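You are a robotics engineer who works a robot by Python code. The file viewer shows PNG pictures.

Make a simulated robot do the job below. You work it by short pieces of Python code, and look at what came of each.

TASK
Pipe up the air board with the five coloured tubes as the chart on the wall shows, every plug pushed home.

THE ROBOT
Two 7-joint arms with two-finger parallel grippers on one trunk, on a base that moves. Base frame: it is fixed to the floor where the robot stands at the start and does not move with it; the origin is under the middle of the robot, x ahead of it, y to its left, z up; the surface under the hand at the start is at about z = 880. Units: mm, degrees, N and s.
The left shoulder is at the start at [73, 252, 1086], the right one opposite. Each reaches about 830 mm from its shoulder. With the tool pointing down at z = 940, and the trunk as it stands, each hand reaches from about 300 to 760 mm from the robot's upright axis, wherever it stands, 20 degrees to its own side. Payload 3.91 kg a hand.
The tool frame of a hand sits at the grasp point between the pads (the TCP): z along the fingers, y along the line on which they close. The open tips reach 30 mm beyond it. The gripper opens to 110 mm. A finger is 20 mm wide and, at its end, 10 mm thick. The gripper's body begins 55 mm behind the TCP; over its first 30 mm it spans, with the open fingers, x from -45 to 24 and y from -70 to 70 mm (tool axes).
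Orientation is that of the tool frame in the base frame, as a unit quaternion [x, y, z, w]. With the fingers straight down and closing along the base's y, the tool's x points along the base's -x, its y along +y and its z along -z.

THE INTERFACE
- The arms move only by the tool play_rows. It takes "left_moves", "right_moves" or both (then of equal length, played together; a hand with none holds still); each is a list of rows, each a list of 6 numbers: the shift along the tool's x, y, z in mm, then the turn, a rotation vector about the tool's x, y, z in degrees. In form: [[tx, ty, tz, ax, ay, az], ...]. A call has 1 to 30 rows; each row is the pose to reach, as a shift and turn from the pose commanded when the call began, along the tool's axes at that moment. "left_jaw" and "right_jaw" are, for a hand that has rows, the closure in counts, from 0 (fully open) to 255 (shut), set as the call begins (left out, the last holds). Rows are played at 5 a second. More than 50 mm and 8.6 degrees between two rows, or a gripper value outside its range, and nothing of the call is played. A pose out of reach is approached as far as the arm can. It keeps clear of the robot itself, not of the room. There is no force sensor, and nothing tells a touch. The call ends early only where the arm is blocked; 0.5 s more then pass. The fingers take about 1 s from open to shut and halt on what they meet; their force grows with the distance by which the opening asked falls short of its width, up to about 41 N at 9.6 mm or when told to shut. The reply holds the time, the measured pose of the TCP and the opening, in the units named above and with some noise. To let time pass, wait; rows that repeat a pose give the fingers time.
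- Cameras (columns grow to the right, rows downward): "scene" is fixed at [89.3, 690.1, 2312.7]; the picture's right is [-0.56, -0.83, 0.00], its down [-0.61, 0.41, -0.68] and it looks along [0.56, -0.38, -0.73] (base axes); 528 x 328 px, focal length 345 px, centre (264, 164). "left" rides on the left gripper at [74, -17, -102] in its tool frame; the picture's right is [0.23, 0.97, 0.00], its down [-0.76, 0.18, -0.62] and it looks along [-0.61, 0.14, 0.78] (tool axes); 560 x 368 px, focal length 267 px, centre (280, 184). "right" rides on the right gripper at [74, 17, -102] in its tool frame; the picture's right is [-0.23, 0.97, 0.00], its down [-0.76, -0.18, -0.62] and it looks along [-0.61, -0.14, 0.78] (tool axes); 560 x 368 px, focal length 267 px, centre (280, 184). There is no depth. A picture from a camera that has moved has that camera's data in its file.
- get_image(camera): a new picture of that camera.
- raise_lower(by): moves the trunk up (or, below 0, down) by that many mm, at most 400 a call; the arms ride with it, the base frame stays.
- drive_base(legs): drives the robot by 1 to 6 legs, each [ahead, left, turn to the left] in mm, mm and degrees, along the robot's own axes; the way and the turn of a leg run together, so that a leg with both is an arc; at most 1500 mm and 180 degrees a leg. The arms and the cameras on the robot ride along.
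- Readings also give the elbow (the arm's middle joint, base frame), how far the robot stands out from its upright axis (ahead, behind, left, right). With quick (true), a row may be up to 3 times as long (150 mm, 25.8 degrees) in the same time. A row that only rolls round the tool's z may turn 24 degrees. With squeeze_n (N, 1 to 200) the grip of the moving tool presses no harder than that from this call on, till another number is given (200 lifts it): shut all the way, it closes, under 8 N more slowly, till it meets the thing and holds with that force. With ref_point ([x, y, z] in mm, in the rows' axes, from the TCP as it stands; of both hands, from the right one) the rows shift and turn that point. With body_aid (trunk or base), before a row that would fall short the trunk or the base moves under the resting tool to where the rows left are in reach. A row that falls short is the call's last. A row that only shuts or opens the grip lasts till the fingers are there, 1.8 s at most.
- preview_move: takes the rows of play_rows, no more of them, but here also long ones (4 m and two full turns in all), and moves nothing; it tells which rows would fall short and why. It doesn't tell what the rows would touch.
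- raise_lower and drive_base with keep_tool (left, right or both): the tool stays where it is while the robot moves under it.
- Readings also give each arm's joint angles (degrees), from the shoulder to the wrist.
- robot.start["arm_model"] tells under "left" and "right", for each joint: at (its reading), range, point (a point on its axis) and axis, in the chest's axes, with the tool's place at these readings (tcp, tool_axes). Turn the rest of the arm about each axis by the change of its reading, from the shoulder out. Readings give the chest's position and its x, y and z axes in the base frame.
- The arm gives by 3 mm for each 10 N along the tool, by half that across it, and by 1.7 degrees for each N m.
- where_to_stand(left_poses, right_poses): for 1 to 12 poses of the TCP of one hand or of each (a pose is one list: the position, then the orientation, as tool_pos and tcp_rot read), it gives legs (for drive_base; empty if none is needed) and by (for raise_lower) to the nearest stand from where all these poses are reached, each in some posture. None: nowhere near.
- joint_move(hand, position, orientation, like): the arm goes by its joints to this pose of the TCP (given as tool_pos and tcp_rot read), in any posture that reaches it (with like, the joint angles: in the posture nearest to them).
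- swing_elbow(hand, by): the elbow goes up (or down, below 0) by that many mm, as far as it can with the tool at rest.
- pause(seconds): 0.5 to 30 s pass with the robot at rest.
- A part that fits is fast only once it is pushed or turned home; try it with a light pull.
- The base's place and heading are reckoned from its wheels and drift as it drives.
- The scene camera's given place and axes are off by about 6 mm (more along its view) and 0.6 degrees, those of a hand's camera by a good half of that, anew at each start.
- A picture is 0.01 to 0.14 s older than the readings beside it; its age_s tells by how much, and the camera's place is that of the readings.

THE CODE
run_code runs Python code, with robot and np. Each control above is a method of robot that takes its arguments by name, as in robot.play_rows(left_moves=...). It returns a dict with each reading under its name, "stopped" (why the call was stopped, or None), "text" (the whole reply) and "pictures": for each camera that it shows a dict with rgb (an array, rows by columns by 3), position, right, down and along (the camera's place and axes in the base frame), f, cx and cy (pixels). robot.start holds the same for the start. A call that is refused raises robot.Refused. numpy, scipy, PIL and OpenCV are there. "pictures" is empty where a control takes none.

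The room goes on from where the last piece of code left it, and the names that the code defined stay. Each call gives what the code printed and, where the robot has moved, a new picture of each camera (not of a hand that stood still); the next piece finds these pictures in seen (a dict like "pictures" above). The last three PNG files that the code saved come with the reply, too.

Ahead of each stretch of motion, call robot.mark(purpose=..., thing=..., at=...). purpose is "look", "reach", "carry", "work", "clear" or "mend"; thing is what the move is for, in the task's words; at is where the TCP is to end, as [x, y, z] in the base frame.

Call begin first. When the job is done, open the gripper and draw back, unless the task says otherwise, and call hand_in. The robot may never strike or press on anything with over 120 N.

Request:
begin()

```text
The code runs in /workdir/runs/start0.
time_s: 0.0
left_tool_pos: [485.8, 110.5, 999.1]
left_tcp_rot: [0.0, 1.0, 0.0, 0.0]
left_width: 110.2
left_joint angles: [113.4, 25.5, -62.5, 102.2, 88.4, -115.2, 74.8]
left_elbow: [385.7, 372.1, 1058.7]
right_tool_pos: [373.4, -218.1, 999.1]
right_tcp_rot: [0.0, 1.0, 0.0, 0.0]
right_width: 110.0
right_joint angles: [108.6, 49.1, -54.0, 131.4, 102.2, -115.2, 82.5]
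right_elbow: [308.8, -486.3, 1055.4]
trunk travel left (down, up): [-350.0, 164.0]
robot x, y, heading: [0.0, -2.5, -0.0]
stands out: [532.0, 306.0, 444.0, 564.0]
chest position: [55.6, -0.6, 1096.1]
chest axes: [[0.8595, 0.0, -0.5112], [0.0, 1.0, 0.0], [0.5112, 0.0, 0.8595]]
at 0 s; pictures: scene, right, left
```

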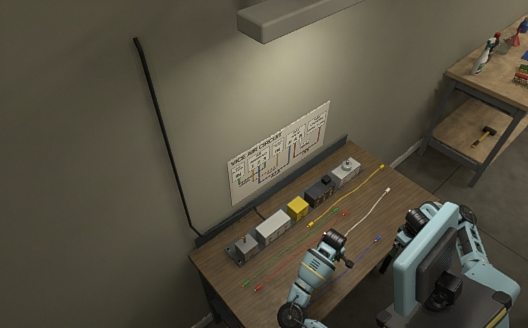

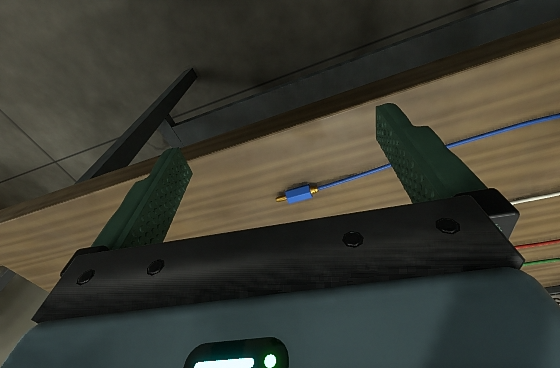

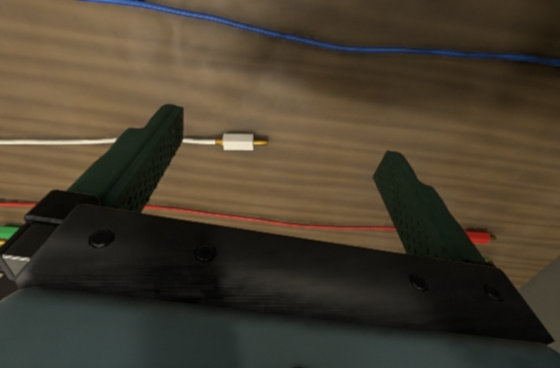

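```python
from PIL import Image
import cv2, json
print(robot.start.keys())
print(json.dumps(robot.start['arm_model'],default=str))
for k,v in robot.start['pictures'].items():
    print(k,{a:b for a,b in v.items() if a!='rgb'})
sc=robot.start['pictures']['scene']['rgb']
def up(im,box,s,name):
    x0,y0,x1,y1=box
    c=cv2.resize(np.ascontiguousarray(im[y0:y1,x0:x1]),None,fx=s,fy=s,interpolation=cv2.INTER_CUBIC)
    Image.fromarray(c).save(name)
ims=[robot.get_image(camera='scene')['pictures']['scene']['rgb'].astype(float) for i in range(8)]
scm=np.mean(ims,0).astype(np.uint8)
up(scm,(215,90,345,215),8,'a.png')
up(scm,(180,130,440,328),5,'b.png')
```

```text
dict_keys(['stopped', 'text', 'time_s', 'left_tool_pos', 'left_tcp_rot', 'left_width', 'left_joint angles', 'left_elbow', 'right_tool_pos', 'right_tcp_rot', 'right_width', 'right_joint angles', 'right_elbow', 'trunk travel left (down, up)', 'robot x, y, heading', 'stands out', 'chest position', 'chest axes', 'pictures', 'arm_model'])
{"left": {"at": [113.43, 25.49, -62.46, 102.23, 88.41, -115.17, 74.83], "range": [[-66.0, 170.0], [-23.0, 147.0], [-147.0, 147.0], [2.0, 144.0], [-164.0, 164.0], [-115.0, 115.0], [-172.0, 172.0]], "point": [[20.0, 182.0, 0.0], [20.0, 252.0, 0.0], [102.7, 295.0, 35.8], [300.6, 371.2, 136.8], [324.7, 292.9, 198.8], [322.0, 110.4, 300.5], [350.1, 110.4, 253.2]], "axis": [[0.0, -1.0, 0.0], [-0.3977, 0.0, 0.9175], [-0.8282, -0.4303, -0.359], [0.5352, -0.4174, -0.7344], [0.0131, 0.8734, -0.4868], [-0.8295, -0.2624, -0.493], [-0.5109, -0.0001, 0.8596]], "slides": [false, false, false, false, false, false, false], "tcp": [419.0, 110.4, 137.2], "tool_axes": [[-0.8596, -0.0007, -0.5109], [-0.0007, 1.0, -0.0003], [0.5109, 0.0001, -0.8596]]}, "right": {"at": [108.61, 49.13, -54.03, 131.39, 102.22, -115.16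, 82.53], "range": [[-66.0, 170.0], [-23.0, 147.0], [-147.0, 147.0], [2.0, 144.0], [-164.0, 164.0], [-115.0, 115.0], [-172.0, 172.0]], "point": [[20.0, -182.0, 0.0], [20.0, -252.0, 0.0], [81.9, -327.5, 20.8], [238.2, -487.8, 92.1], [248.6, -406.1, 153.5], [224.4, -218.6, 242.6], [252.5, -218.6, 195.3]], "axis": [[0.0, -1.0, 0.0], [0.3191, 0.0, -0.9477], [0.6201, -0.7562, 0.2088], [-0.6792, -0.3843, 0.6253], [-0.1155, 0.8973, 0.4261], [0.8522, -0.1309, 0.5066], [0.511, 0.0, -0.8596]], "slides": [false, false, false, false, false, false, false], "tcp": [321.5, -218.6, 79.2], "tool_axes": [[-0.8596, 0.0008, -0.511], [0.0007, 1.0, 0.0005], [0.511, 0.0, -0.8596]]}}
scene {'position': array([  89.3,  690.1, 2312.7]), 'right': array([-0.5556, -0.8315,  0.    ]), 'down': array([-0.6104,  0.4078, -0.679 ]), 'along': array([ 0.5646, -0.3772, -0.7341]), 'f': 344.6, 'cx': 264.0, 'cy': 164.0, 'age_s': 0.11}
right {'position': array([ 300.1, -201.3, 1101.6]), 'right': array([ 2.285e-01,  9.736e-01, -6.000e-04]), 'down': array([ 0.7609, -0.1783,  0.624 ]), 'along': array([ 0.6073, -0.1431, -0.7814]), 'f': 267.2, 'cx': 280.0, 'cy': 184.0, 'age_s': 0.03}
left {'position': array([ 412.4,   94.2, 1100.7]), 'right': array([-2.292e-01,  9.734e-01, -6.000e-04]), 'down': array([0.7609, 0.1796, 0.6236]), 'along': array([ 0.6071,  0.1425, -0.7817]), 'f': 267.2, 'cx': 280.0, 'cy': 184.0, 'age_s': 0.033}
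at 0 s; pictures: a.png, b.png
```

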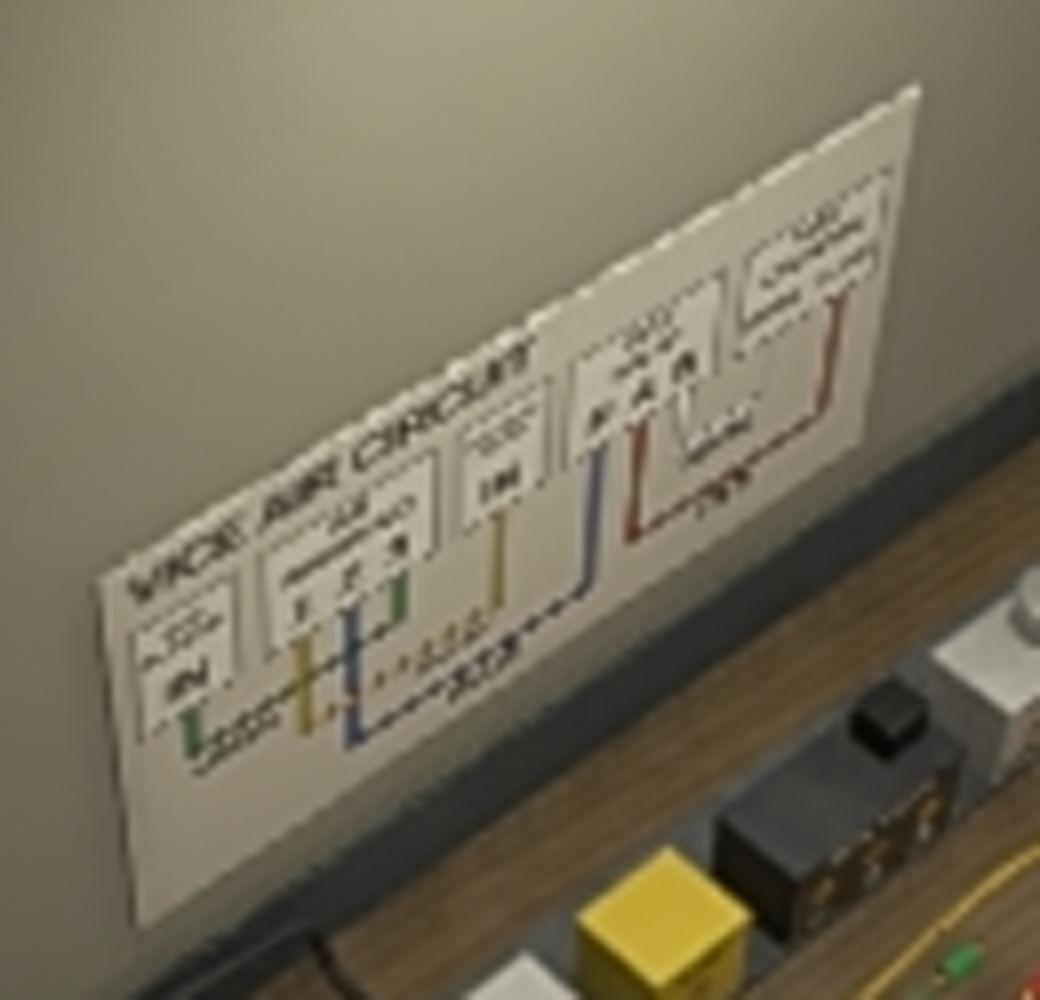

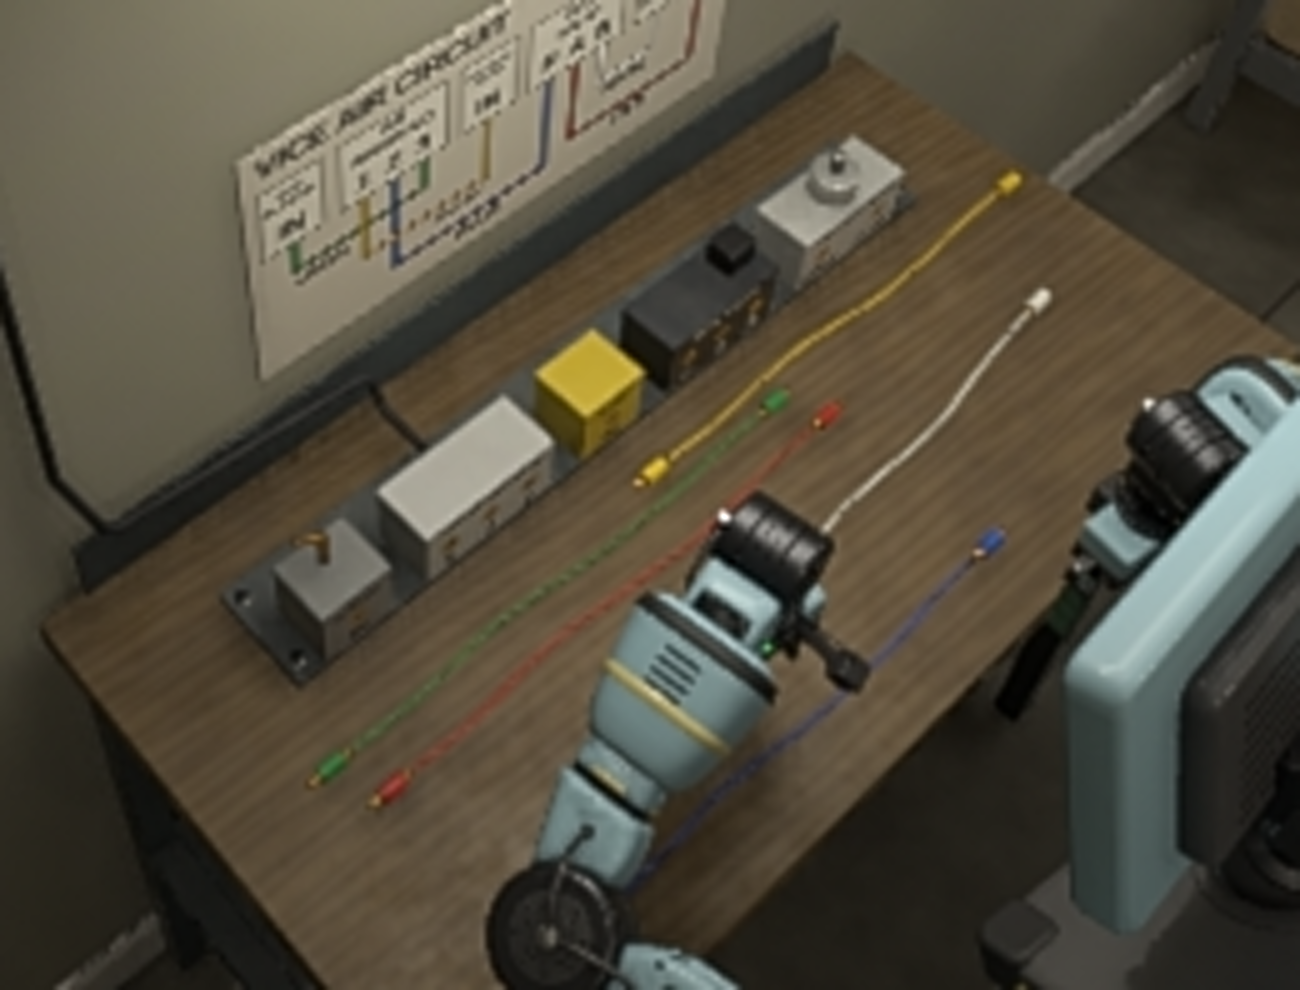

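```python
from scipy.spatial.transform import Rotation as Rot, Slerp
def ray(c,u,v):
    d=np.array(c['along'])+(u-c['cx'])/c['f']*np.array(c['right'])+(v-c['cy'])/c['f']*np.array(c['down'])
    return np.array(c['position'],float),d/np.linalg.norm(d)
def hit(c,u,v,val,ax=2):
    o,d=ray(c,u,v); return o+d*(val-o[ax])/d[ax]
def proj(c,P):
    P=np.asarray(P,float)-np.array(c['position'])
    z=P@np.array(c['along'])
    return np.stack([c['cx']+c['f']*(P@np.array(c['right']))/z,c['cy']+c['f']*(P@np.array(c['down']))/z],-1)
def ortho(c,O,U,V,nu,nv,rgb=None):
    a,b=np.meshgrid(np.arange(nu),np.arange(nv))
    P=np.array(O,float)+a[...,None]*np.array(U,float)+b[...,None]*np.array(V,float)
    uv=proj(c,P).astype(np.float32)
    return cv2.remap(c['rgb'] if rgb is None else rgb,uv[...,0]-0.5,uv[...,1]-0.5,cv2.INTER_CUBIC)
def top(c,z,x0,x1,y0,y1,s,name,rgb=None,step=50):
    im=ortho(c,[x1,y1,z],[0,-1/s,0],[-1/s,0,0],int((y1-y0)*s),int((x1-x0)*s),rgb).copy()
    for x in range(int(np.ceil(x0/step)*step),x1+1,step):
        r=int((x1-x)*s); cv2.putText(im,str(x),(0,r),0,0.4,(0,255,255)); 
        for y in range(int(np.ceil(y0/step)*step),y1+1,step):
            cv2.drawMarker(im,(int((y1-y)*s),r),(0,255,255),0,5)
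    for y in range(int(np.ceil(y0/step)*step),y1+1,step): cv2.putText(im,str(y),(int((y1-y)*s)-12,12),0,0.4,(0,255,255))
    Image.fromarray(im).save(name)
SC=robot.start['pictures']['scene']
top(SC,884,300,1050,-600,650,1.1,'a.png',scm)
for p in [(188,257),(349,140),(196,248),(347,136)]: print(hit(SC,*p,880))
for n,p in dict(y1=(180+652/5,130+472/5),y2=(180+1008/5,130+183/5),g1=(180+332/5,130+766/5),g2=(180+775/5,130+402/5),r1=(180+392/5,130+787/5),r2=(180+827/5,130+416/5),w2=(180+1039/5,130+299/5),b2=(180+991/5,130+542/5)).items(): print(n,hit(SC,*p,886))
L=robot.start['pictures']['left'];Rr=robot.start['pictures']['right']
print(hit(L,238,142,886),hit(L,223,142,886),hit(L,254,142,886),hit(L,268,142,886),hit(L,480,237,886),hit(Rr,299,194,886),hit(Rr,276,199,886))
up(L['rgb'],(200,110,290,170),10,'b.png')
up(Rr['rgb'],(260,165,350,225),10,'c.png')
```

```text
[905.1793167  559.28470331 880.        ]
[1069.86703467 -583.83586169  880.        ]
[926.10935116 509.00185403 880.        ]
[1103.00669276 -598.43009394  880.        ]
y1 [729.47596619  -8.41128914 886.        ]
y2 [ 804.14779376 -579.61801858  886.        ]
g1 [651.50705769 404.94189901 886.        ]
g2 [ 725.17939649 -162.97019284  886.        ]
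r1 [607.63895497 372.34057569 886.        ]
r2 [ 683.65677765 -194.69966064  886.        ]
w2 [ 669.6531324 -482.9616173  886.       ]
b2 [ 492.16594553 -224.71555071  886.        ]
[540.18226917  84.74552183 886.        ] [543.32781366  71.40698375 886.        ] [536.82728722  98.97216989 886.        ] [533.89190282 111.41953367 886.        ] [603.62787281 389.84945506 886.        ] [ 485.53535788 -224.20618311  886.        ] [ 486.88061609 -249.73863917  886.        ]
at 0 s; pictures: a.png, b.png, c.png
```

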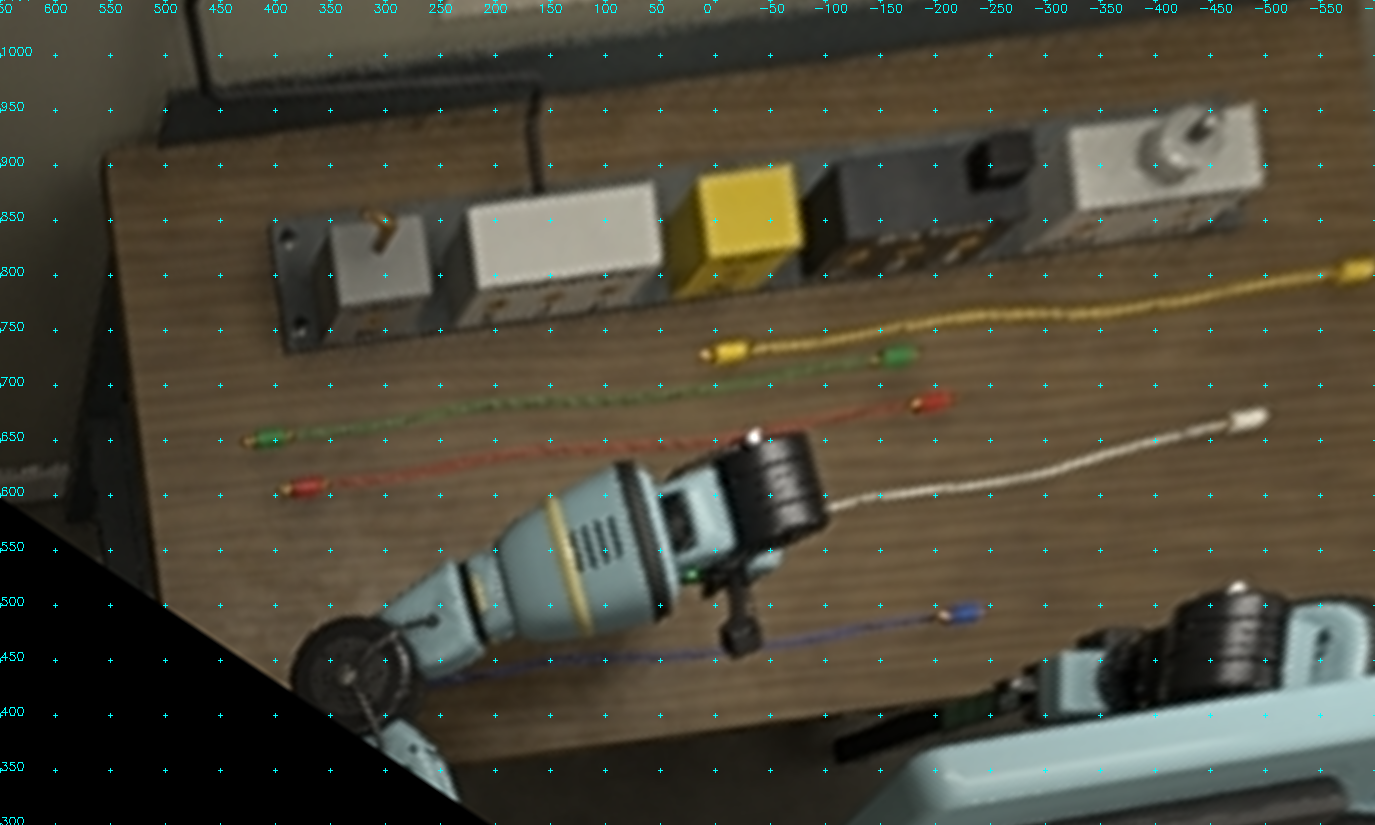

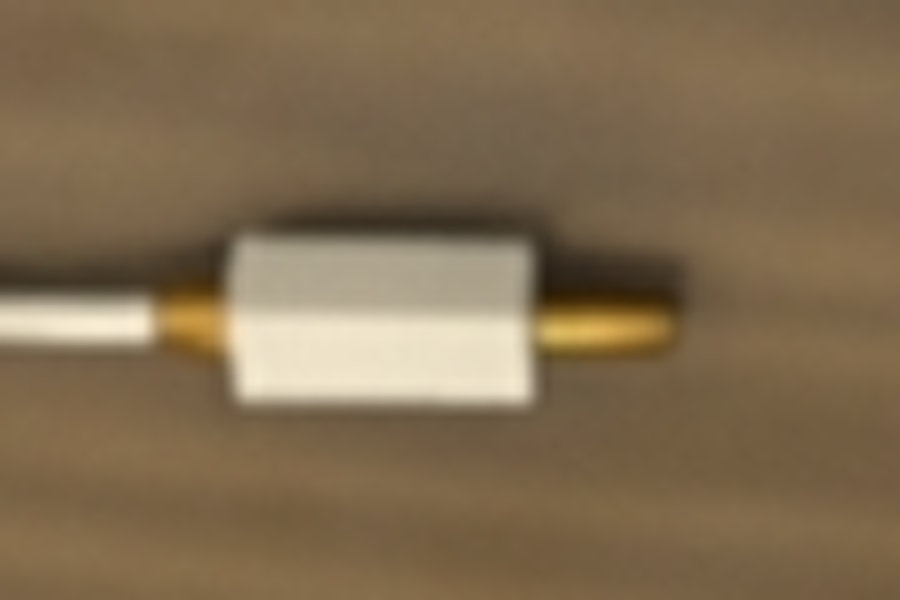

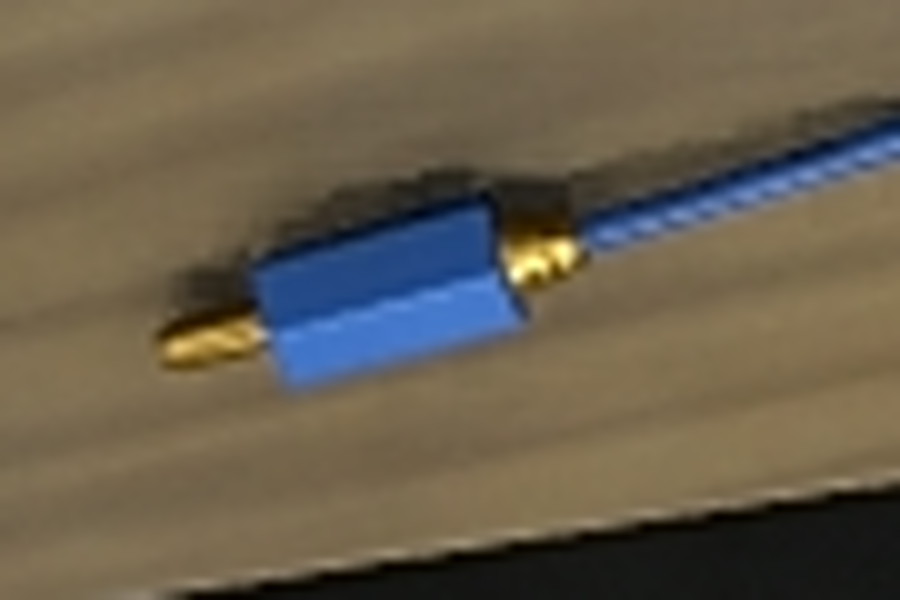

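```python
up(scm,(330,190,528,328),6,'a.png')
up(scm,(220,185,320,270),12,'b.png')
up(scm,(290,145,380,215),13,'c.png')
def toolR(yaw,tilt):
    # yaw: direction of the nipple (deg), tilt: fingers lean toward the nipple
    return Rot.from_euler('z',yaw,degrees=True)*Rot.from_euler('y',-tilt,degrees=True)*Rot.from_quat([0,1,0,0])
print(toolR(0,30).as_matrix().round(2))
for tilt in (0,20,35):
  for h,P,yaw in [('left',[725,310,935],7),('left',[750,100,935],7),('right',[780,-170,935],7),('right',[815,-430,935],7),('right',[684,-195,910],-80),('left',[684,-195,910],-80),('left',[651,405,910],97),('right',[804,-580,910],-83)]:
    r=robot.where_to_stand(**{h+'_poses':[P+list(toolR(yaw,tilt).as_quat())]})
    print(tilt,h,P,yaw,{k:v for k,v in r.items() if k in('legs','by')} if r else r)
print(r)
```

```text
[[-0.87  0.    0.5 ]
 [ 0.    1.    0.  ]
 [-0.5   0.   -0.87]]
0 left [725, 310, 935] 7 {'legs': [[150.0, 0.0, 0.0]], 'by': 0.0}
0 left [750, 100, 935] 7 {'legs': [[225.0, 0.0, 0.0]], 'by': 0.0}
0 right [780, -170, 935] 7 {'legs': [[225.0, 0.0, 0.0]], 'by': 0.0}
0 right [815, -430, 935] 7 {'legs': [[225.0, -150.0, 0.0]], 'by': 0.0}
0 right [684, -195, 910] -80 {'legs': [[150.0, 0.0, 0.0]], 'by': 0.0}
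0 left [684, -195, 910] -80 {'legs': [[225.0, -150.0, 0.0]], 'by': 0.0}
0 left [651, 405, 910] 97 {'legs': [[75.0, 75.0, 0.0]], 'by': 0.0}
0 right [804, -580, 910] -83 {'legs': [[300.0, -150.0, 0.0]], 'by': 0.0}
20 left [725, 310, 935] 7 {'legs': [[75.0, 0.0, 0.0]], 'by': 0.0}
20 left [750, 100, 935] 7 {'legs': [[150.0, 0.0, 0.0]], 'by': 0.0}
20 right [780, -170, 935] 7 {'legs': [[150.0, 0.0, 0.0]], 'by': 0.0}
20 right [815, -430, 935] 7 {'legs': [[225.0, 0.0, 0.0]], 'by': 0.0}
20 right [684, -195, 910] -80 {'legs': [[150.0, 0.0, 0.0]], 'by': 0.0}
20 left [684, -195, 910] -80 {'legs': [[150.0, -150.0, 0.0]], 'by': 0.0}
20 left [651, 405, 910] 97 {'legs': [[75.0, 75.0, 0.0]], 'by': 0.0}
20 right [804, -580, 910] -83 {'legs': [[225.0, -150.0, 0.0]], 'by': 0.0}
35 left [725, 310, 935] 7 {'legs': [[75.0, 0.0, 0.0]], 'by': 0.0}
35 left [750, 100, 935] 7 {'legs': [[75.0, -75.0, 0.0]], 'by': 0.0}
35 right [780, -170, 935] 7 {'legs': [[150.0, 0.0, 0.0]], 'by': 0.0}
35 right [815, -430, 935] 7 {'legs': [[150.0, -75.0, 0.0]], 'by': 0.0}
35 right [684, -195, 910] -80 {'legs': [[150.0, 0.0, 0.0]], 'by': 0.0}
35 left [684, -195, 910] -80 {'legs': [[150.0, -75.0, 0.0]], 'by': 0.0}
35 left [651, 405, 910] 97 {'legs': [[75.0, 0.0, 0.0]], 'by': 0.0}
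35 right [804, -580, 910] -83 {'legs': [[225.0, -75.0, 0.0]], 'by': 0.0}
{'stopped': None, 'text': 'legs: [[225.0, -75.0, 0.0]]\nby: 0.0', 'legs': [[225.0, -75.0, 0.0]], 'by': 0.0, 'pictures': {}}
at 0 s; pictures: scene, a.png, b.png, c.png
```

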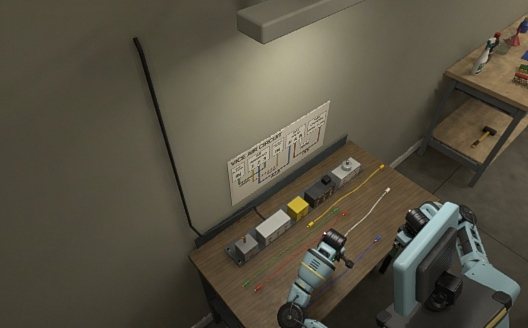

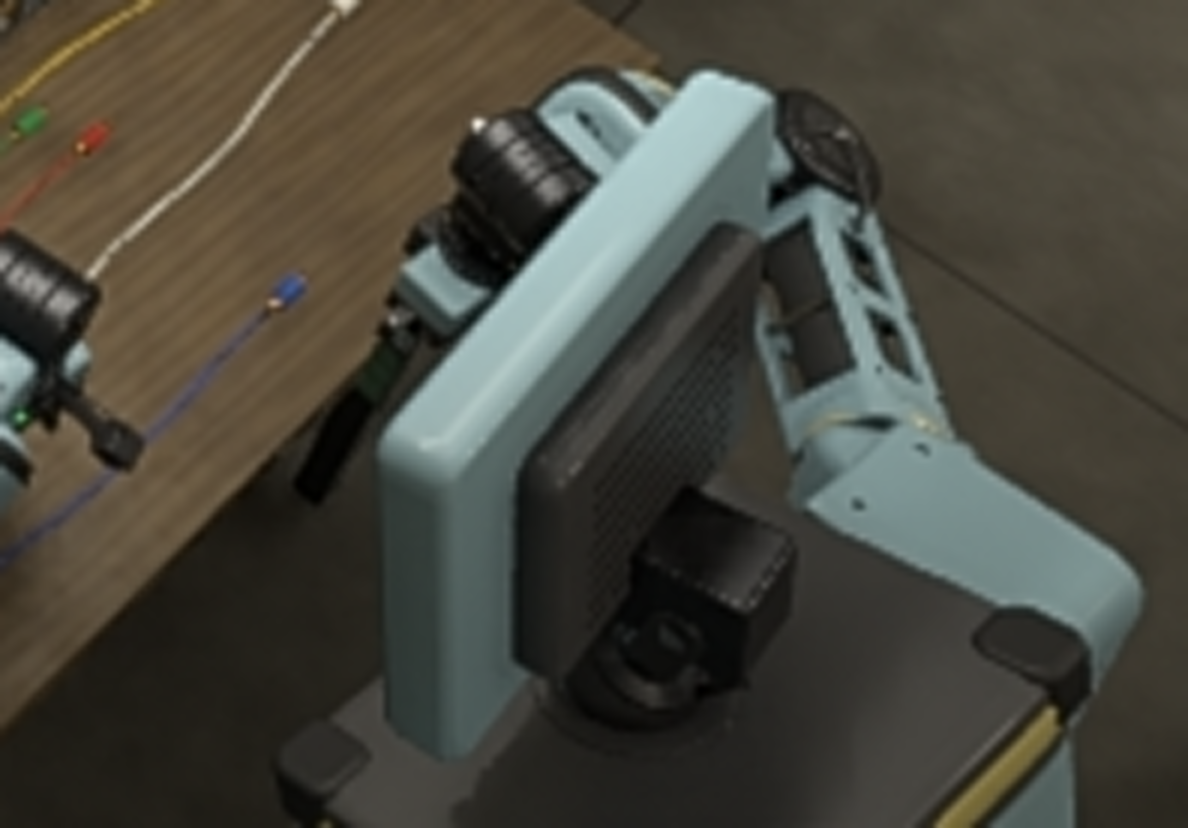

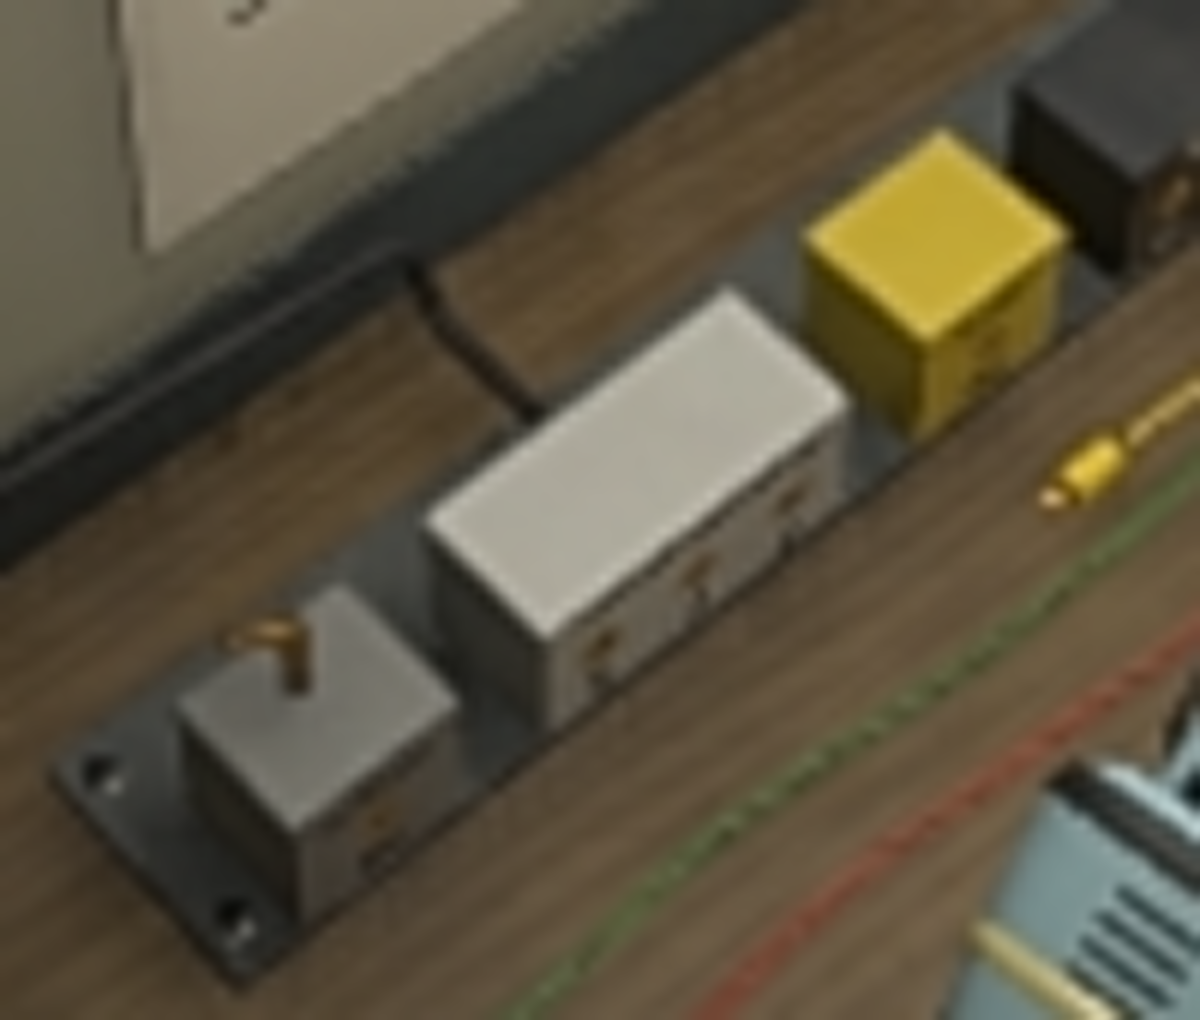

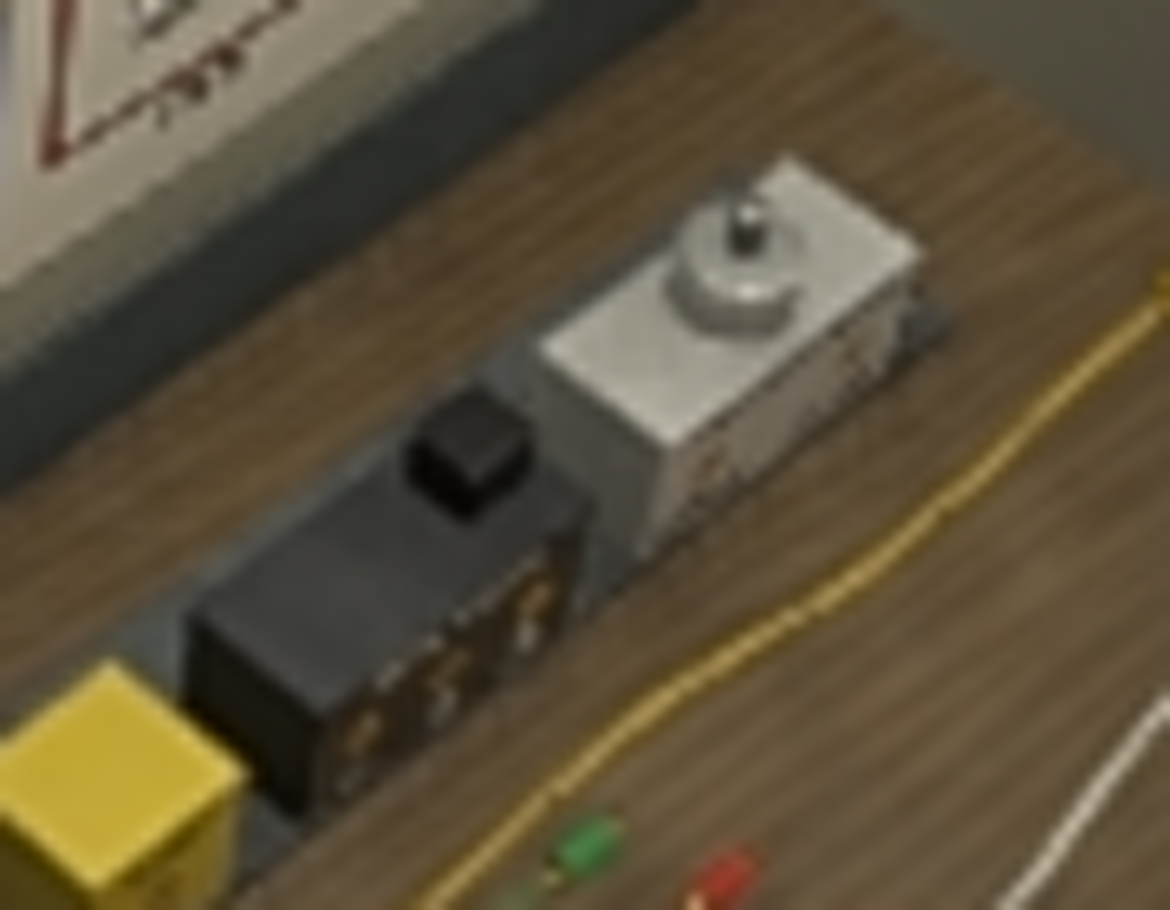

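```python
def B(px,py): return (220+px/12,185+py/12)
def Cc(px,py): return (290+px/13,145+py/13)
p0=hit(SC,*B(240,992),880); p1=hit(SC,*Cc(950,325),880); print(p0,p1,np.degrees(np.arctan2(p1[0]-p0[0],p0[1]-p1[1])))
for bot,tp in [(B(545,730),B(545,635)),(B(918,442),B(925,338)),(B(303,925),B(293,828)),(Cc(305,820),Cc(320,712))]:
    b=hit(SC,*bot,886); zs=np.arange(886,1000,.5)
    e=[np.linalg.norm(proj(SC,[b[0],b[1],z])-tp) for z in zs]; print(b,zs[np.argmin(e)],min(e))
a=np.radians(7); U=np.array([np.cos(a),np.sin(a),0]); V=np.array([-np.sin(a),np.cos(a),0]); Z=np.array([0,0,1.])
def hitp(c,u,v,n,d):
    o,r=ray(c,u,v); return o+r*(d-o@n)/(r@n)
b=hit(SC,*B(545,730),886); print(b@U,b@V)
for p in [B(380,820),B(600,648),B(697,570),B(793,495),B(990,338),Cc(362,735),Cc(447,668),Cc(532,600),Cc(710,468),Cc(850,352)]:
    q=hitp(SC,*p,U,b@U); print(q.round(0),(q@V).round(0))
# table edge
for p in [(180+720/5,130+935/5),(180+1070/5,130+590/5)]: q=hit(SC,*p,880); print('edge',q@U,q@V)
for n,q in dict(y1=(729,-8),y2=(804,-580),g1=(651,405),g2=(725,-163),r1=(607,372),r2=(684,-195),w1=(540,85),w2=(670,-483),b2=(486,-224)).items(): print(n,round(np.dot(q,U[:2])),round(np.dot(q,V[:2])))
wall=hit(SC,196,248,900)@U; print(wall)
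im=ortho(SC,U*1010+V*400+Z*1330,-V/1.4,-Z/1.4,1200,640,scm); Image.fromarray(im).save('a.png')
AM=robot.start['arm_model']
def fk(h,q):
    m=AM[h]; R=np.eye(3); t=np.zeros(3); pts=[]
    for i in range(7):
        ax=np.array(m['axis'][i]); ax=ax/np.linalg.norm(ax); p=np.array(m['point'][i]); pts.append(R@p+t)
        Ri=Rot.from_rotvec(ax*np.radians(q[i]-m['at'][i])).as_matrix()
        t=t+R@(p-Ri@p); R=R@Ri
    return R@np.array(m['tcp'])+t, R@np.array(m['tool_axes']).T, pts
print(fk('left',AM['left']['at']))
print(robot.preview_move(right_moves=[[-250,0,0,0,0,0]])['text'])
```

```text
[730.05040117 389.91468897 880.        ] [ 846.50097332 -479.93171474  880.        ] 7.625126864682159
[754.3519503  237.91179554 886.        ] 956.0 0.039415776553847454
[778.64469606  38.73813939 886.        ] 959.0 0.4829350760559946
[737.12924159 357.9716275  886.        ] 960.0 0.1320846814506605
[796.2261983 -82.1855305 886.       ] 955.0 0.32884028702102663
777.7232795642338 144.20606020966926
[744. 319. 914.] 225.0
[758. 210. 916.] 116.0
[764. 161. 919.] 66.0
[770. 110. 920.] 15.0
[783.   2. 924.] -94.0
[ 797. -106.  923.] -202.0
[ 802. -153.  925.] -250.0
[ 808. -201.  927.] -298.0
[ 821. -308.  923.] -406.0
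[ 832. -394.  930.] -492.0
edge 385.5636871339676 172.74590726520955
edge 383.8938147842863 -300.8975238243913
y1 723 -97
y2 727 -674
g1 696 323
g2 700 -250
r1 648 295
r2 655 -277
w1 546 19
w2 606 -561
b2 455 -282
969.9515896992947
(array([419. , 110.4, 137.2]), array([[-8.596e-01, -7.000e-04,  5.109e-01],
       [-7.000e-04,  1.000e+00,  1.000e-04],
       [-5.109e-01, -3.000e-04, -8.596e-01]]), [array([ 20., 182.,   0.]), array([ 20., 252.,   0.]), array([102.7, 295. ,  35.8]), array([300.6, 371.2, 136.8]), array([324.7, 292.9, 198.8]), array([322. , 110.4, 300.5]), array([350.1, 110.4, 253.2])])
every row is in reach
at 0 s; pictures: scene, a.png
```

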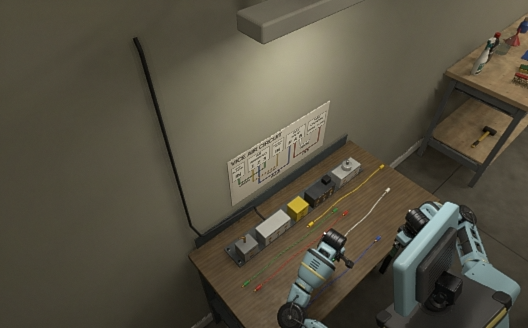

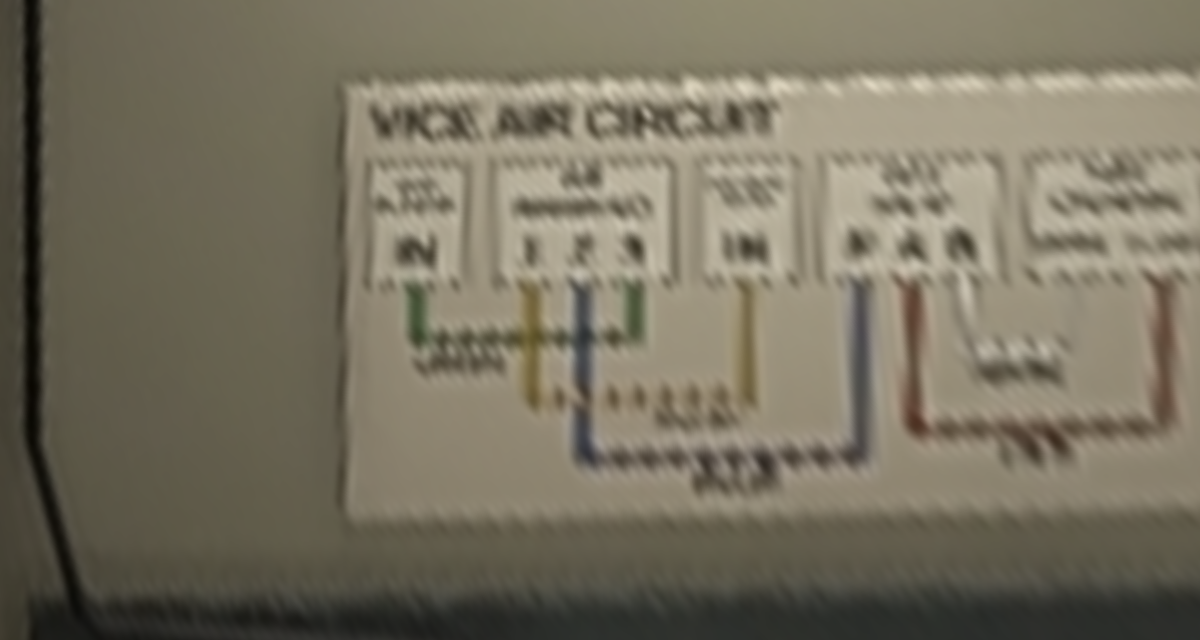

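```python
rs=[robot.get_image(camera='right') for i in range(10)]
print(rs[0].keys())
print(np.array([r['pictures']['right']['position'] for r in rs]).std(0))
if 'right_tool_pos' in rs[0]:
    print(np.array([r['right_tool_pos'] for r in rs]).std(0),np.array([r['right_tcp_rot'] for r in rs]).std(0), rs[0]['text'],rs[-1]['time_s'])
from scipy.optimize import least_squares
CH=np.array(robot.start['chest axes']).T; CP=np.array(robot.start['chest position'])
def ik(h,P,R,q0=None,CH=CH,CP=CP):
    rg=np.array(AM[h]['range']); q0=np.array(AM[h]['at']) if q0 is None else q0
    Pc=CH.T@(P-CP); Rc=CH.T@R; mid=rg.mean(1); hw=(rg[:,1]-rg[:,0])/2
    def f(q):
        p,r,_=fk(h,q); return np.r_[p-Pc,Rot.from_matrix(r@Rc.T).as_rotvec()*200,0.6*((q-mid)/hw)**3]
    s=least_squares(f,np.clip(q0,rg[:,0]+1,rg[:,1]-1),bounds=(rg[:,0],rg[:,1]))
    return s.x,np.linalg.norm(s.fun[:6]),np.minimum(s.x-rg[:,0],rg[:,1]-s.x).min()
tasks=[('right',655,-277,-90,905),('right',745,-492,0,945),('right',606,-561,-90,905),('right',745,-406,0,945),('right',546,19,90,905),('right',640,-20,90,905),('right',745,-250,0,945),('right',745,-202,0,945),('right',455,-282,-90,905),
('left',696,323,90,905),('left',745,225,0,945),('left',700,-250,-90,905),('left',745,15,0,945),('left',723,-97,90,905),('left',700,380,60,990),('left',745,-94,0,945),('left',455,290,90,905),('left',455,-282,-90,905),('left',546,19,90,905)]
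for bu,bv in [(130,-130),(170,-130)]:
  print(bu,bv)
  for h,u,v,yw,z in tasks:
    q,e,m=ik(h,np.array([u-bu,v-bv,z]),toolR(yw,18).as_matrix())
    print(h,u,v,yw,q.round(0),round(e,1),round(m), (CH@fk(h,q)[2][3]+CP).round(0))
```

```text
dict_keys(['stopped', 'text', 'taken', 'pictures'])
[5.68434189e-14 2.84217094e-14 2.27373675e-13]
130 -130
right 655 -277 -90 [ 133.   23. -107.   94.   94.  -94.  158.] 0.0 14 [ 385. -356. 1147.]
right 745 -492 0 [119.  55. -80.  89.  79. -83.  34.] 0.0 32 [ 288. -508. 1083.]
right 606 -561 -90 [ 124.   68.  -93.  109.   77. -101.  130.] 0.0 14 [ 224. -551. 1091.]
right 745 -406 0 [121.  47. -84.  93.  78. -84.  46.] 0.0 31 [ 322. -475. 1092.]
right 546 19 90 [118.  -1. -87.  93.  86. -75.   4.] 0.0 22 [ 405. -218. 1072.]
right 640 -20 90 [117.   3. -85.  79.  90. -77. -15.] 0.0 26 [ 406. -239. 1067.]
right 745 -250 0 [125.  27. -89.  88.  78. -84.  62.] 0.0 31 [ 383. -375. 1109.]
right 745 -202 0 [125.  19. -90.  84.  78. -84.  65.] 0.0 31 [ 396. -335. 1113.]
right 455 -282 -90 [ 105.   38.  -74.  133.   88. -115.  172.] 59.3 0 [ 346. -432. 1017.]
left 696 323 90 [124.  57. -95.  85.  76. -96. 118.] 0.0 19 [ 281.  513. 1096.]
left 745 225 0 [119.  55. -80.  90.  79. -83.  35.] 0.0 32 [ 290.  505. 1084.]
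left 700 -250 -90 [117.  -4. -83.  59.  92. -78. -28.] 0.0 19 [ 402.  197. 1068.]
left 745 15 0 [125.  30. -89.  90.  78. -84.  60.] 0.0 31 [ 374.  394. 1106.]
left 723 -97 90 [ 128.   -1. -103.   58.   93.  -98.  147.] 0.0 17 [ 403.  216. 1119.]
left 700 380 60 [129.  63. -87.  83.  74. -97.  77.] 0.0 18 [ 247.  535. 1112.]
left 745 -94 0 [126.  14. -90.  79.  78. -84.  66.] 0.0 31 [ 402.  303. 1114.]
left 455 290 90 [  94.   88.  -63.  140.   78. -105.  140.] 0.0 4 [ 111.  583. 1082.]
left 455 -282 -90 [120.  -3. -89. 108.  83. -74.  21.] 0.0 20 [ 404.  205. 1080.]
left 546 19 90 [ 112.   31.  -80.  117.   85. -115.  172.] 14.2 0 [ 370.  398. 1045.]
170 -130
right 655 -277 -90 [ 135.   25. -108.  104.   96.  -94.  165.] 0.0 7 [ 378. -370. 1154.]
right 745 -492 0 [118.  61. -80. 100.  79. -84.  39.] 0.0 31 [ 260. -529. 1082.]
right 606 -561 -90 [ 121.   74.  -90.  118.   77. -102.  133.] 0.0 13 [ 194. -564. 1086.]
right 745 -406 0 [122.  52. -84. 103.  78. -85.  51.] 0.0 30 [ 302. -496. 1092.]
right 546 19 90 [119.  -1. -88. 100.  85. -74.  11.] 0.0 22 [ 405. -217. 1075.]
right 640 -20 90 [117.   5. -86.  89.  88. -76.  -7.] 0.0 28 [ 407. -250. 1068.]
right 745 -250 0 [126.  30. -90.  98.  78. -85.  69.] 0.0 30 [ 374. -394. 1114.]
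right 745 -202 0 [127.  23. -91.  94.  79. -85.  72.] 0.0 30 [ 390. -353. 1119.]
right 455 -282 -90 [  99.   41.  -69.  140.   87. -115.  172.] 78.7 0 [ 329. -448.  996.]
left 696 323 90 [124.  63. -94.  95.  76. -98. 122.] 0.0 17 [ 251.  534. 1093.]
left 745 225 0 [118.  60. -80. 100.  79. -84.  39.] 0.0 31 [ 263.  526. 1083.]
left 700 -250 -90 [117.  -0. -85.  72.  90. -77. -19.] 0.0 23 [ 405.  220. 1067.]
left 745 15 0 [126.  34. -90. 100.  78. -85.  66.] 0.0 30 [ 364.  413. 1111.]
left 723 -97 90 [ 131.    3. -106.   72.   97.  -96.  156.] 0.0 16 [ 403.  239. 1136.]
left 700 380 60 [128.  70. -84.  93.  75. -99.  81.] 0.0 16 [ 214.  554. 1106.]
left 745 -94 0 [127.  17. -92.  90.  79. -85.  74.] 0.0 30 [ 398.  321. 1122.]
left 455 290 90 [ 30. 121. -14. 144.  88. -71. 142.] 12.4 0 [ 103.  540. 1252.]
left 455 -282 -90 [121.  -5. -90. 113.  81. -74.  29.] 0.0 18 [ 402.  192. 1085.]
left 546 19 90 [ 110.   34.  -78.  124.   86. -115.  172.] 34.5 0 [ 362.  412. 1035.]
at 0 s; pictures: none, as the robot has not moved
```

```python
from scipy.interpolate import PchipInterpolator, CubicSpline
import pickle
ANG=7.2; ORG=np.zeros(3)
def setframe(a):
    global ANG,U,V,BR
    ANG=a; BR=Rot.from_euler('z',a,degrees=True).as_matrix(); U=BR[:,0]; V=BR[:,1]
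setframe(7.2)
def W(p): return BR@np.array(p,float)
def Bf(p): return BR.T@np.array(p,float)
last=robot.start
def meas(h,r=None):
    r=r or last
    return np.array(r[h+'_tool_pos'],float),Rot.from_quat(r[h+'_tcp_rot']).as_matrix()
robot.mark(purpose='reach',thing='red tube',at=[530,-285,999])
last=robot.drive_base(legs=[[122,-120,7.2]])
print(last['text'])
```

```text
time_s: 2.0
left_tool_pos: [600.0, 59.0, 999.5]
left_tcp_rot: [-0.062, 0.998, -0.001, 0.0]
left_width: 110.2
left_joint angles: [113.4, 25.5, -62.5, 102.2, 88.4, -115.2, 74.8]
left_elbow: [467.8, 304.9, 1059.3]
right_tool_pos: [526.3, -282.7, 1000.6]
right_tcp_rot: [-0.061, 0.998, 0.0, 0.0]
right_width: 110.0
right_joint angles: [108.6, 49.1, -54.0, 131.4, 102.2, -115.2, 82.5]
right_elbow: [495.1, -557.9, 1052.9]
trunk travel left (down, up): [-350.0, 164.0]
robot x, y, heading: [131.2, -111.7, 7.4]
stands out: [532.0, 306.0, 444.0, 564.0]
chest position: [184.9, -104.6, 1096.6]
chest axes: [[0.8528, 0.1057, -0.5114], [-0.1229, 0.9924, 0.0002], [0.5076, 0.0627, 0.8593]]
at 2 s; pictures: scene, right, left
```

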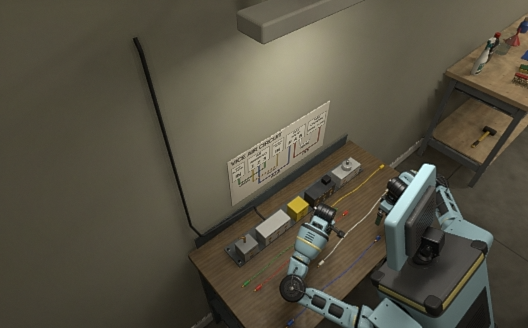

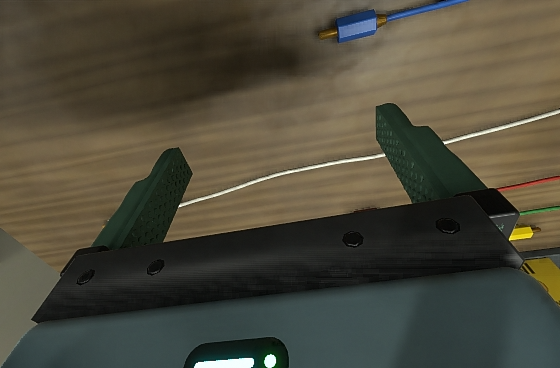

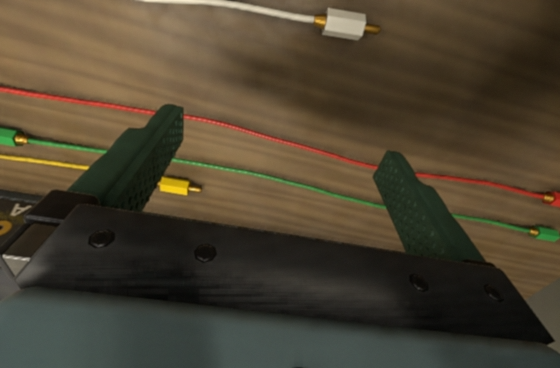

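```python
def PR(p):
    # p=[u,v,z,yaw,tilt,(roll)] of the TCP in the board frame
    roll=p[5] if len(p)>5 else 0
    R=(Rot.from_euler('z',p[3]+ANG,degrees=True)*Rot.from_euler('x',roll,degrees=True)*Rot.from_euler('y',-p[4],degrees=True)*Rot.from_quat([0,1,0,0])).as_matrix()
    return W(p[:3]),R
def par(P,R):
    M=Rot.from_matrix(BR.T@R)*Rot.from_quat([0,1,0,0]).inv()
    yw,ro,t=M.as_euler('ZXY',degrees=True)
    return np.r_[Bf(P),yw,-t,ro]
cmd={h:par(*meas(h)) for h in ('left','right')}
print(cmd)
def six(p): return np.r_[np.array(p,float),np.zeros(6-len(p))]
def path(p0,wps,n=None,vmax=42,wmax=7.5):
    pts=np.array([p0]+[six(w) for w in wps])
    seg=np.maximum(np.linalg.norm(np.diff(pts[:,:3],axis=0),axis=1)/vmax,np.linalg.norm(np.diff(pts[:,3:],axis=0),axis=1)/wmax)+1e-3
    s=np.r_[0,np.cumsum(np.sqrt(seg))]
    f=PchipInterpolator(s,pts,axis=0) if len(pts)>2 else (lambda t:pts[0]+np.outer(t/s[-1],pts[1]-pts[0]))
    d=f(np.linspace(0,s[-1],600))
    c=np.r_[0,np.cumsum(np.maximum(np.linalg.norm(np.diff(d[:,:3],axis=0),axis=1)/vmax,np.linalg.norm(np.diff(d[:,3:],axis=0),axis=1)/wmax)+1e-9)]
    N=int(np.ceil(c[-1]*1.25+0.8))
    if n is not None: N=max(N,n)
    N=min(N,30)
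    t=np.linspace(0,1,2001); vel=np.minimum(1,np.minimum(t,1-t)/0.2); x=np.cumsum(vel); x=(x-x[0])/(x[-1]-x[0])
    xs=np.interp(np.arange(1,N+1)/N,t,x)*c[-1]
    return np.stack([np.interp(xs,c,d[:,k]) for k in range(6)],1)
def rows(h,ps):
    P0,R0=PR(cmd[h]); out=[]
    for p in ps:
        P,R=PR(p); out.append([float(x) for x in np.r_[R0.T@(P-P0),Rot.from_matrix(R0.T@R).as_rotvec(degrees=True)]])
    return out
LOG=[]
def jawc(w): return int(round(np.clip(255*(1-w/110.),0,255)))
def go(left=None,right=None,lw=None,rw=None,n=None,vmax=42,wmax=7.5,preview=False,**kw):
    global last
    hs={h:w for h,w in (('left',left),('right',right)) if w is not None}
    N=max(len(path(cmd[h],w,n,vmax,wmax)) for h,w in hs.items())
    ps={h:path(cmd[h],w,N,vmax,wmax) for h,w in hs.items()}
    a={h+'_moves':rows(h,p) for h,p in ps.items()}
    pv=robot.preview_move(**a)['text']
    if preview or not pv.startswith('every row is in reach'):
        print(N,'rows:',pv); return False
    if lw is not None: a['left_jaw']=jawc(lw)
    if rw is not None: a['right_jaw']=jawc(rw)
    last=robot.play_rows(**a,**kw)
    if last['stopped']: print('STOPPED',last['stopped'],last['text'])
    for h in hs:
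        cmd[h]=ps[h][-1].copy(); m=par(*meas(h))
        print(h,N,'rows; at',m.round(1),'err',(m-cmd[h]).round(2),'w',last[h+'_width'],'q',last[h+'_joint angles'],'t',last['time_s'])
    return True
def snap(h,name=None,k=6):
    cs=[robot.get_image(camera=h)['pictures'][h] for i in range(k)]
    c=dict(cs[-1]); c['rgb']=np.mean([x['rgb'] for x in cs],0).round().astype(np.uint8)
    if h!='scene':
        c['cmd']=cmd[h].copy(); c['m']=par(*meas(h)); c['h']=h; c['w']=last[h+'_width']; c['q']=last[h+'_joint angles']
    if name: S[name]=c
    return c
S={}
def show(c,name,s=2.4,flip=True):
    im=cv2.resize(c['rgb'],None,fx=s,fy=s,interpolation=cv2.INTER_CUBIC)
    Image.fromarray(im[::-1,::-1] if flip else im).save(name)
S['R0']=dict(robot.start['pictures']['right']); S['L0']=dict(robot.start['pictures']['left'])
snap('right','R1'); snap('left','L1'); snap('scene','S1')
robot.mark(purpose='look',thing='chart on the wall',at=list(W([645,-290,1115])))
go(right=[[645,-290,1115,10,62]],left=[[665,170,1010,-8,35]],lw=30,rw=110)
snap('right','R2'); snap('left','L2'); show(S['R2'],'a.png'); show(S['L2'],'b.png')
```

```text
{'left': array([ 6.02663482e+02, -1.66651728e+01,  9.99500000e+02, -9.02155686e-02,
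       -7.10576381e-03, -1.14379723e-01]), 'right': array([ 4.86718262e+02, -3.46433707e+02,  1.00060000e+03, -2.04609478e-01,
       -0.00000000e+00,  0.00000000e+00])}
left 12 rows; at [ 6.6450e+02  1.6900e+02  1.0105e+03 -8.3000e+00  3.4800e+01 -1.0000e-01] err [-0.47 -0.95  0.5  -0.32 -0.19 -0.13] w 30.9 q [120.3, 63.8, -72.6, 117.8, 72.6, -80.3, 45.7] t 4.8
right 12 rows; at [ 6.4590e+02 -2.8930e+02  1.1138e+03  1.0200e+01  6.1900e+01  2.0000e-01] err [ 0.93  0.66 -1.2   0.2  -0.13  0.17] w 110.0 q [125.8, 48.1, -69.2, 130.3, 49.7, -85.0, 68.9] t 4.8
at 5 s; pictures: scene, right, left, a.png, b.png
```

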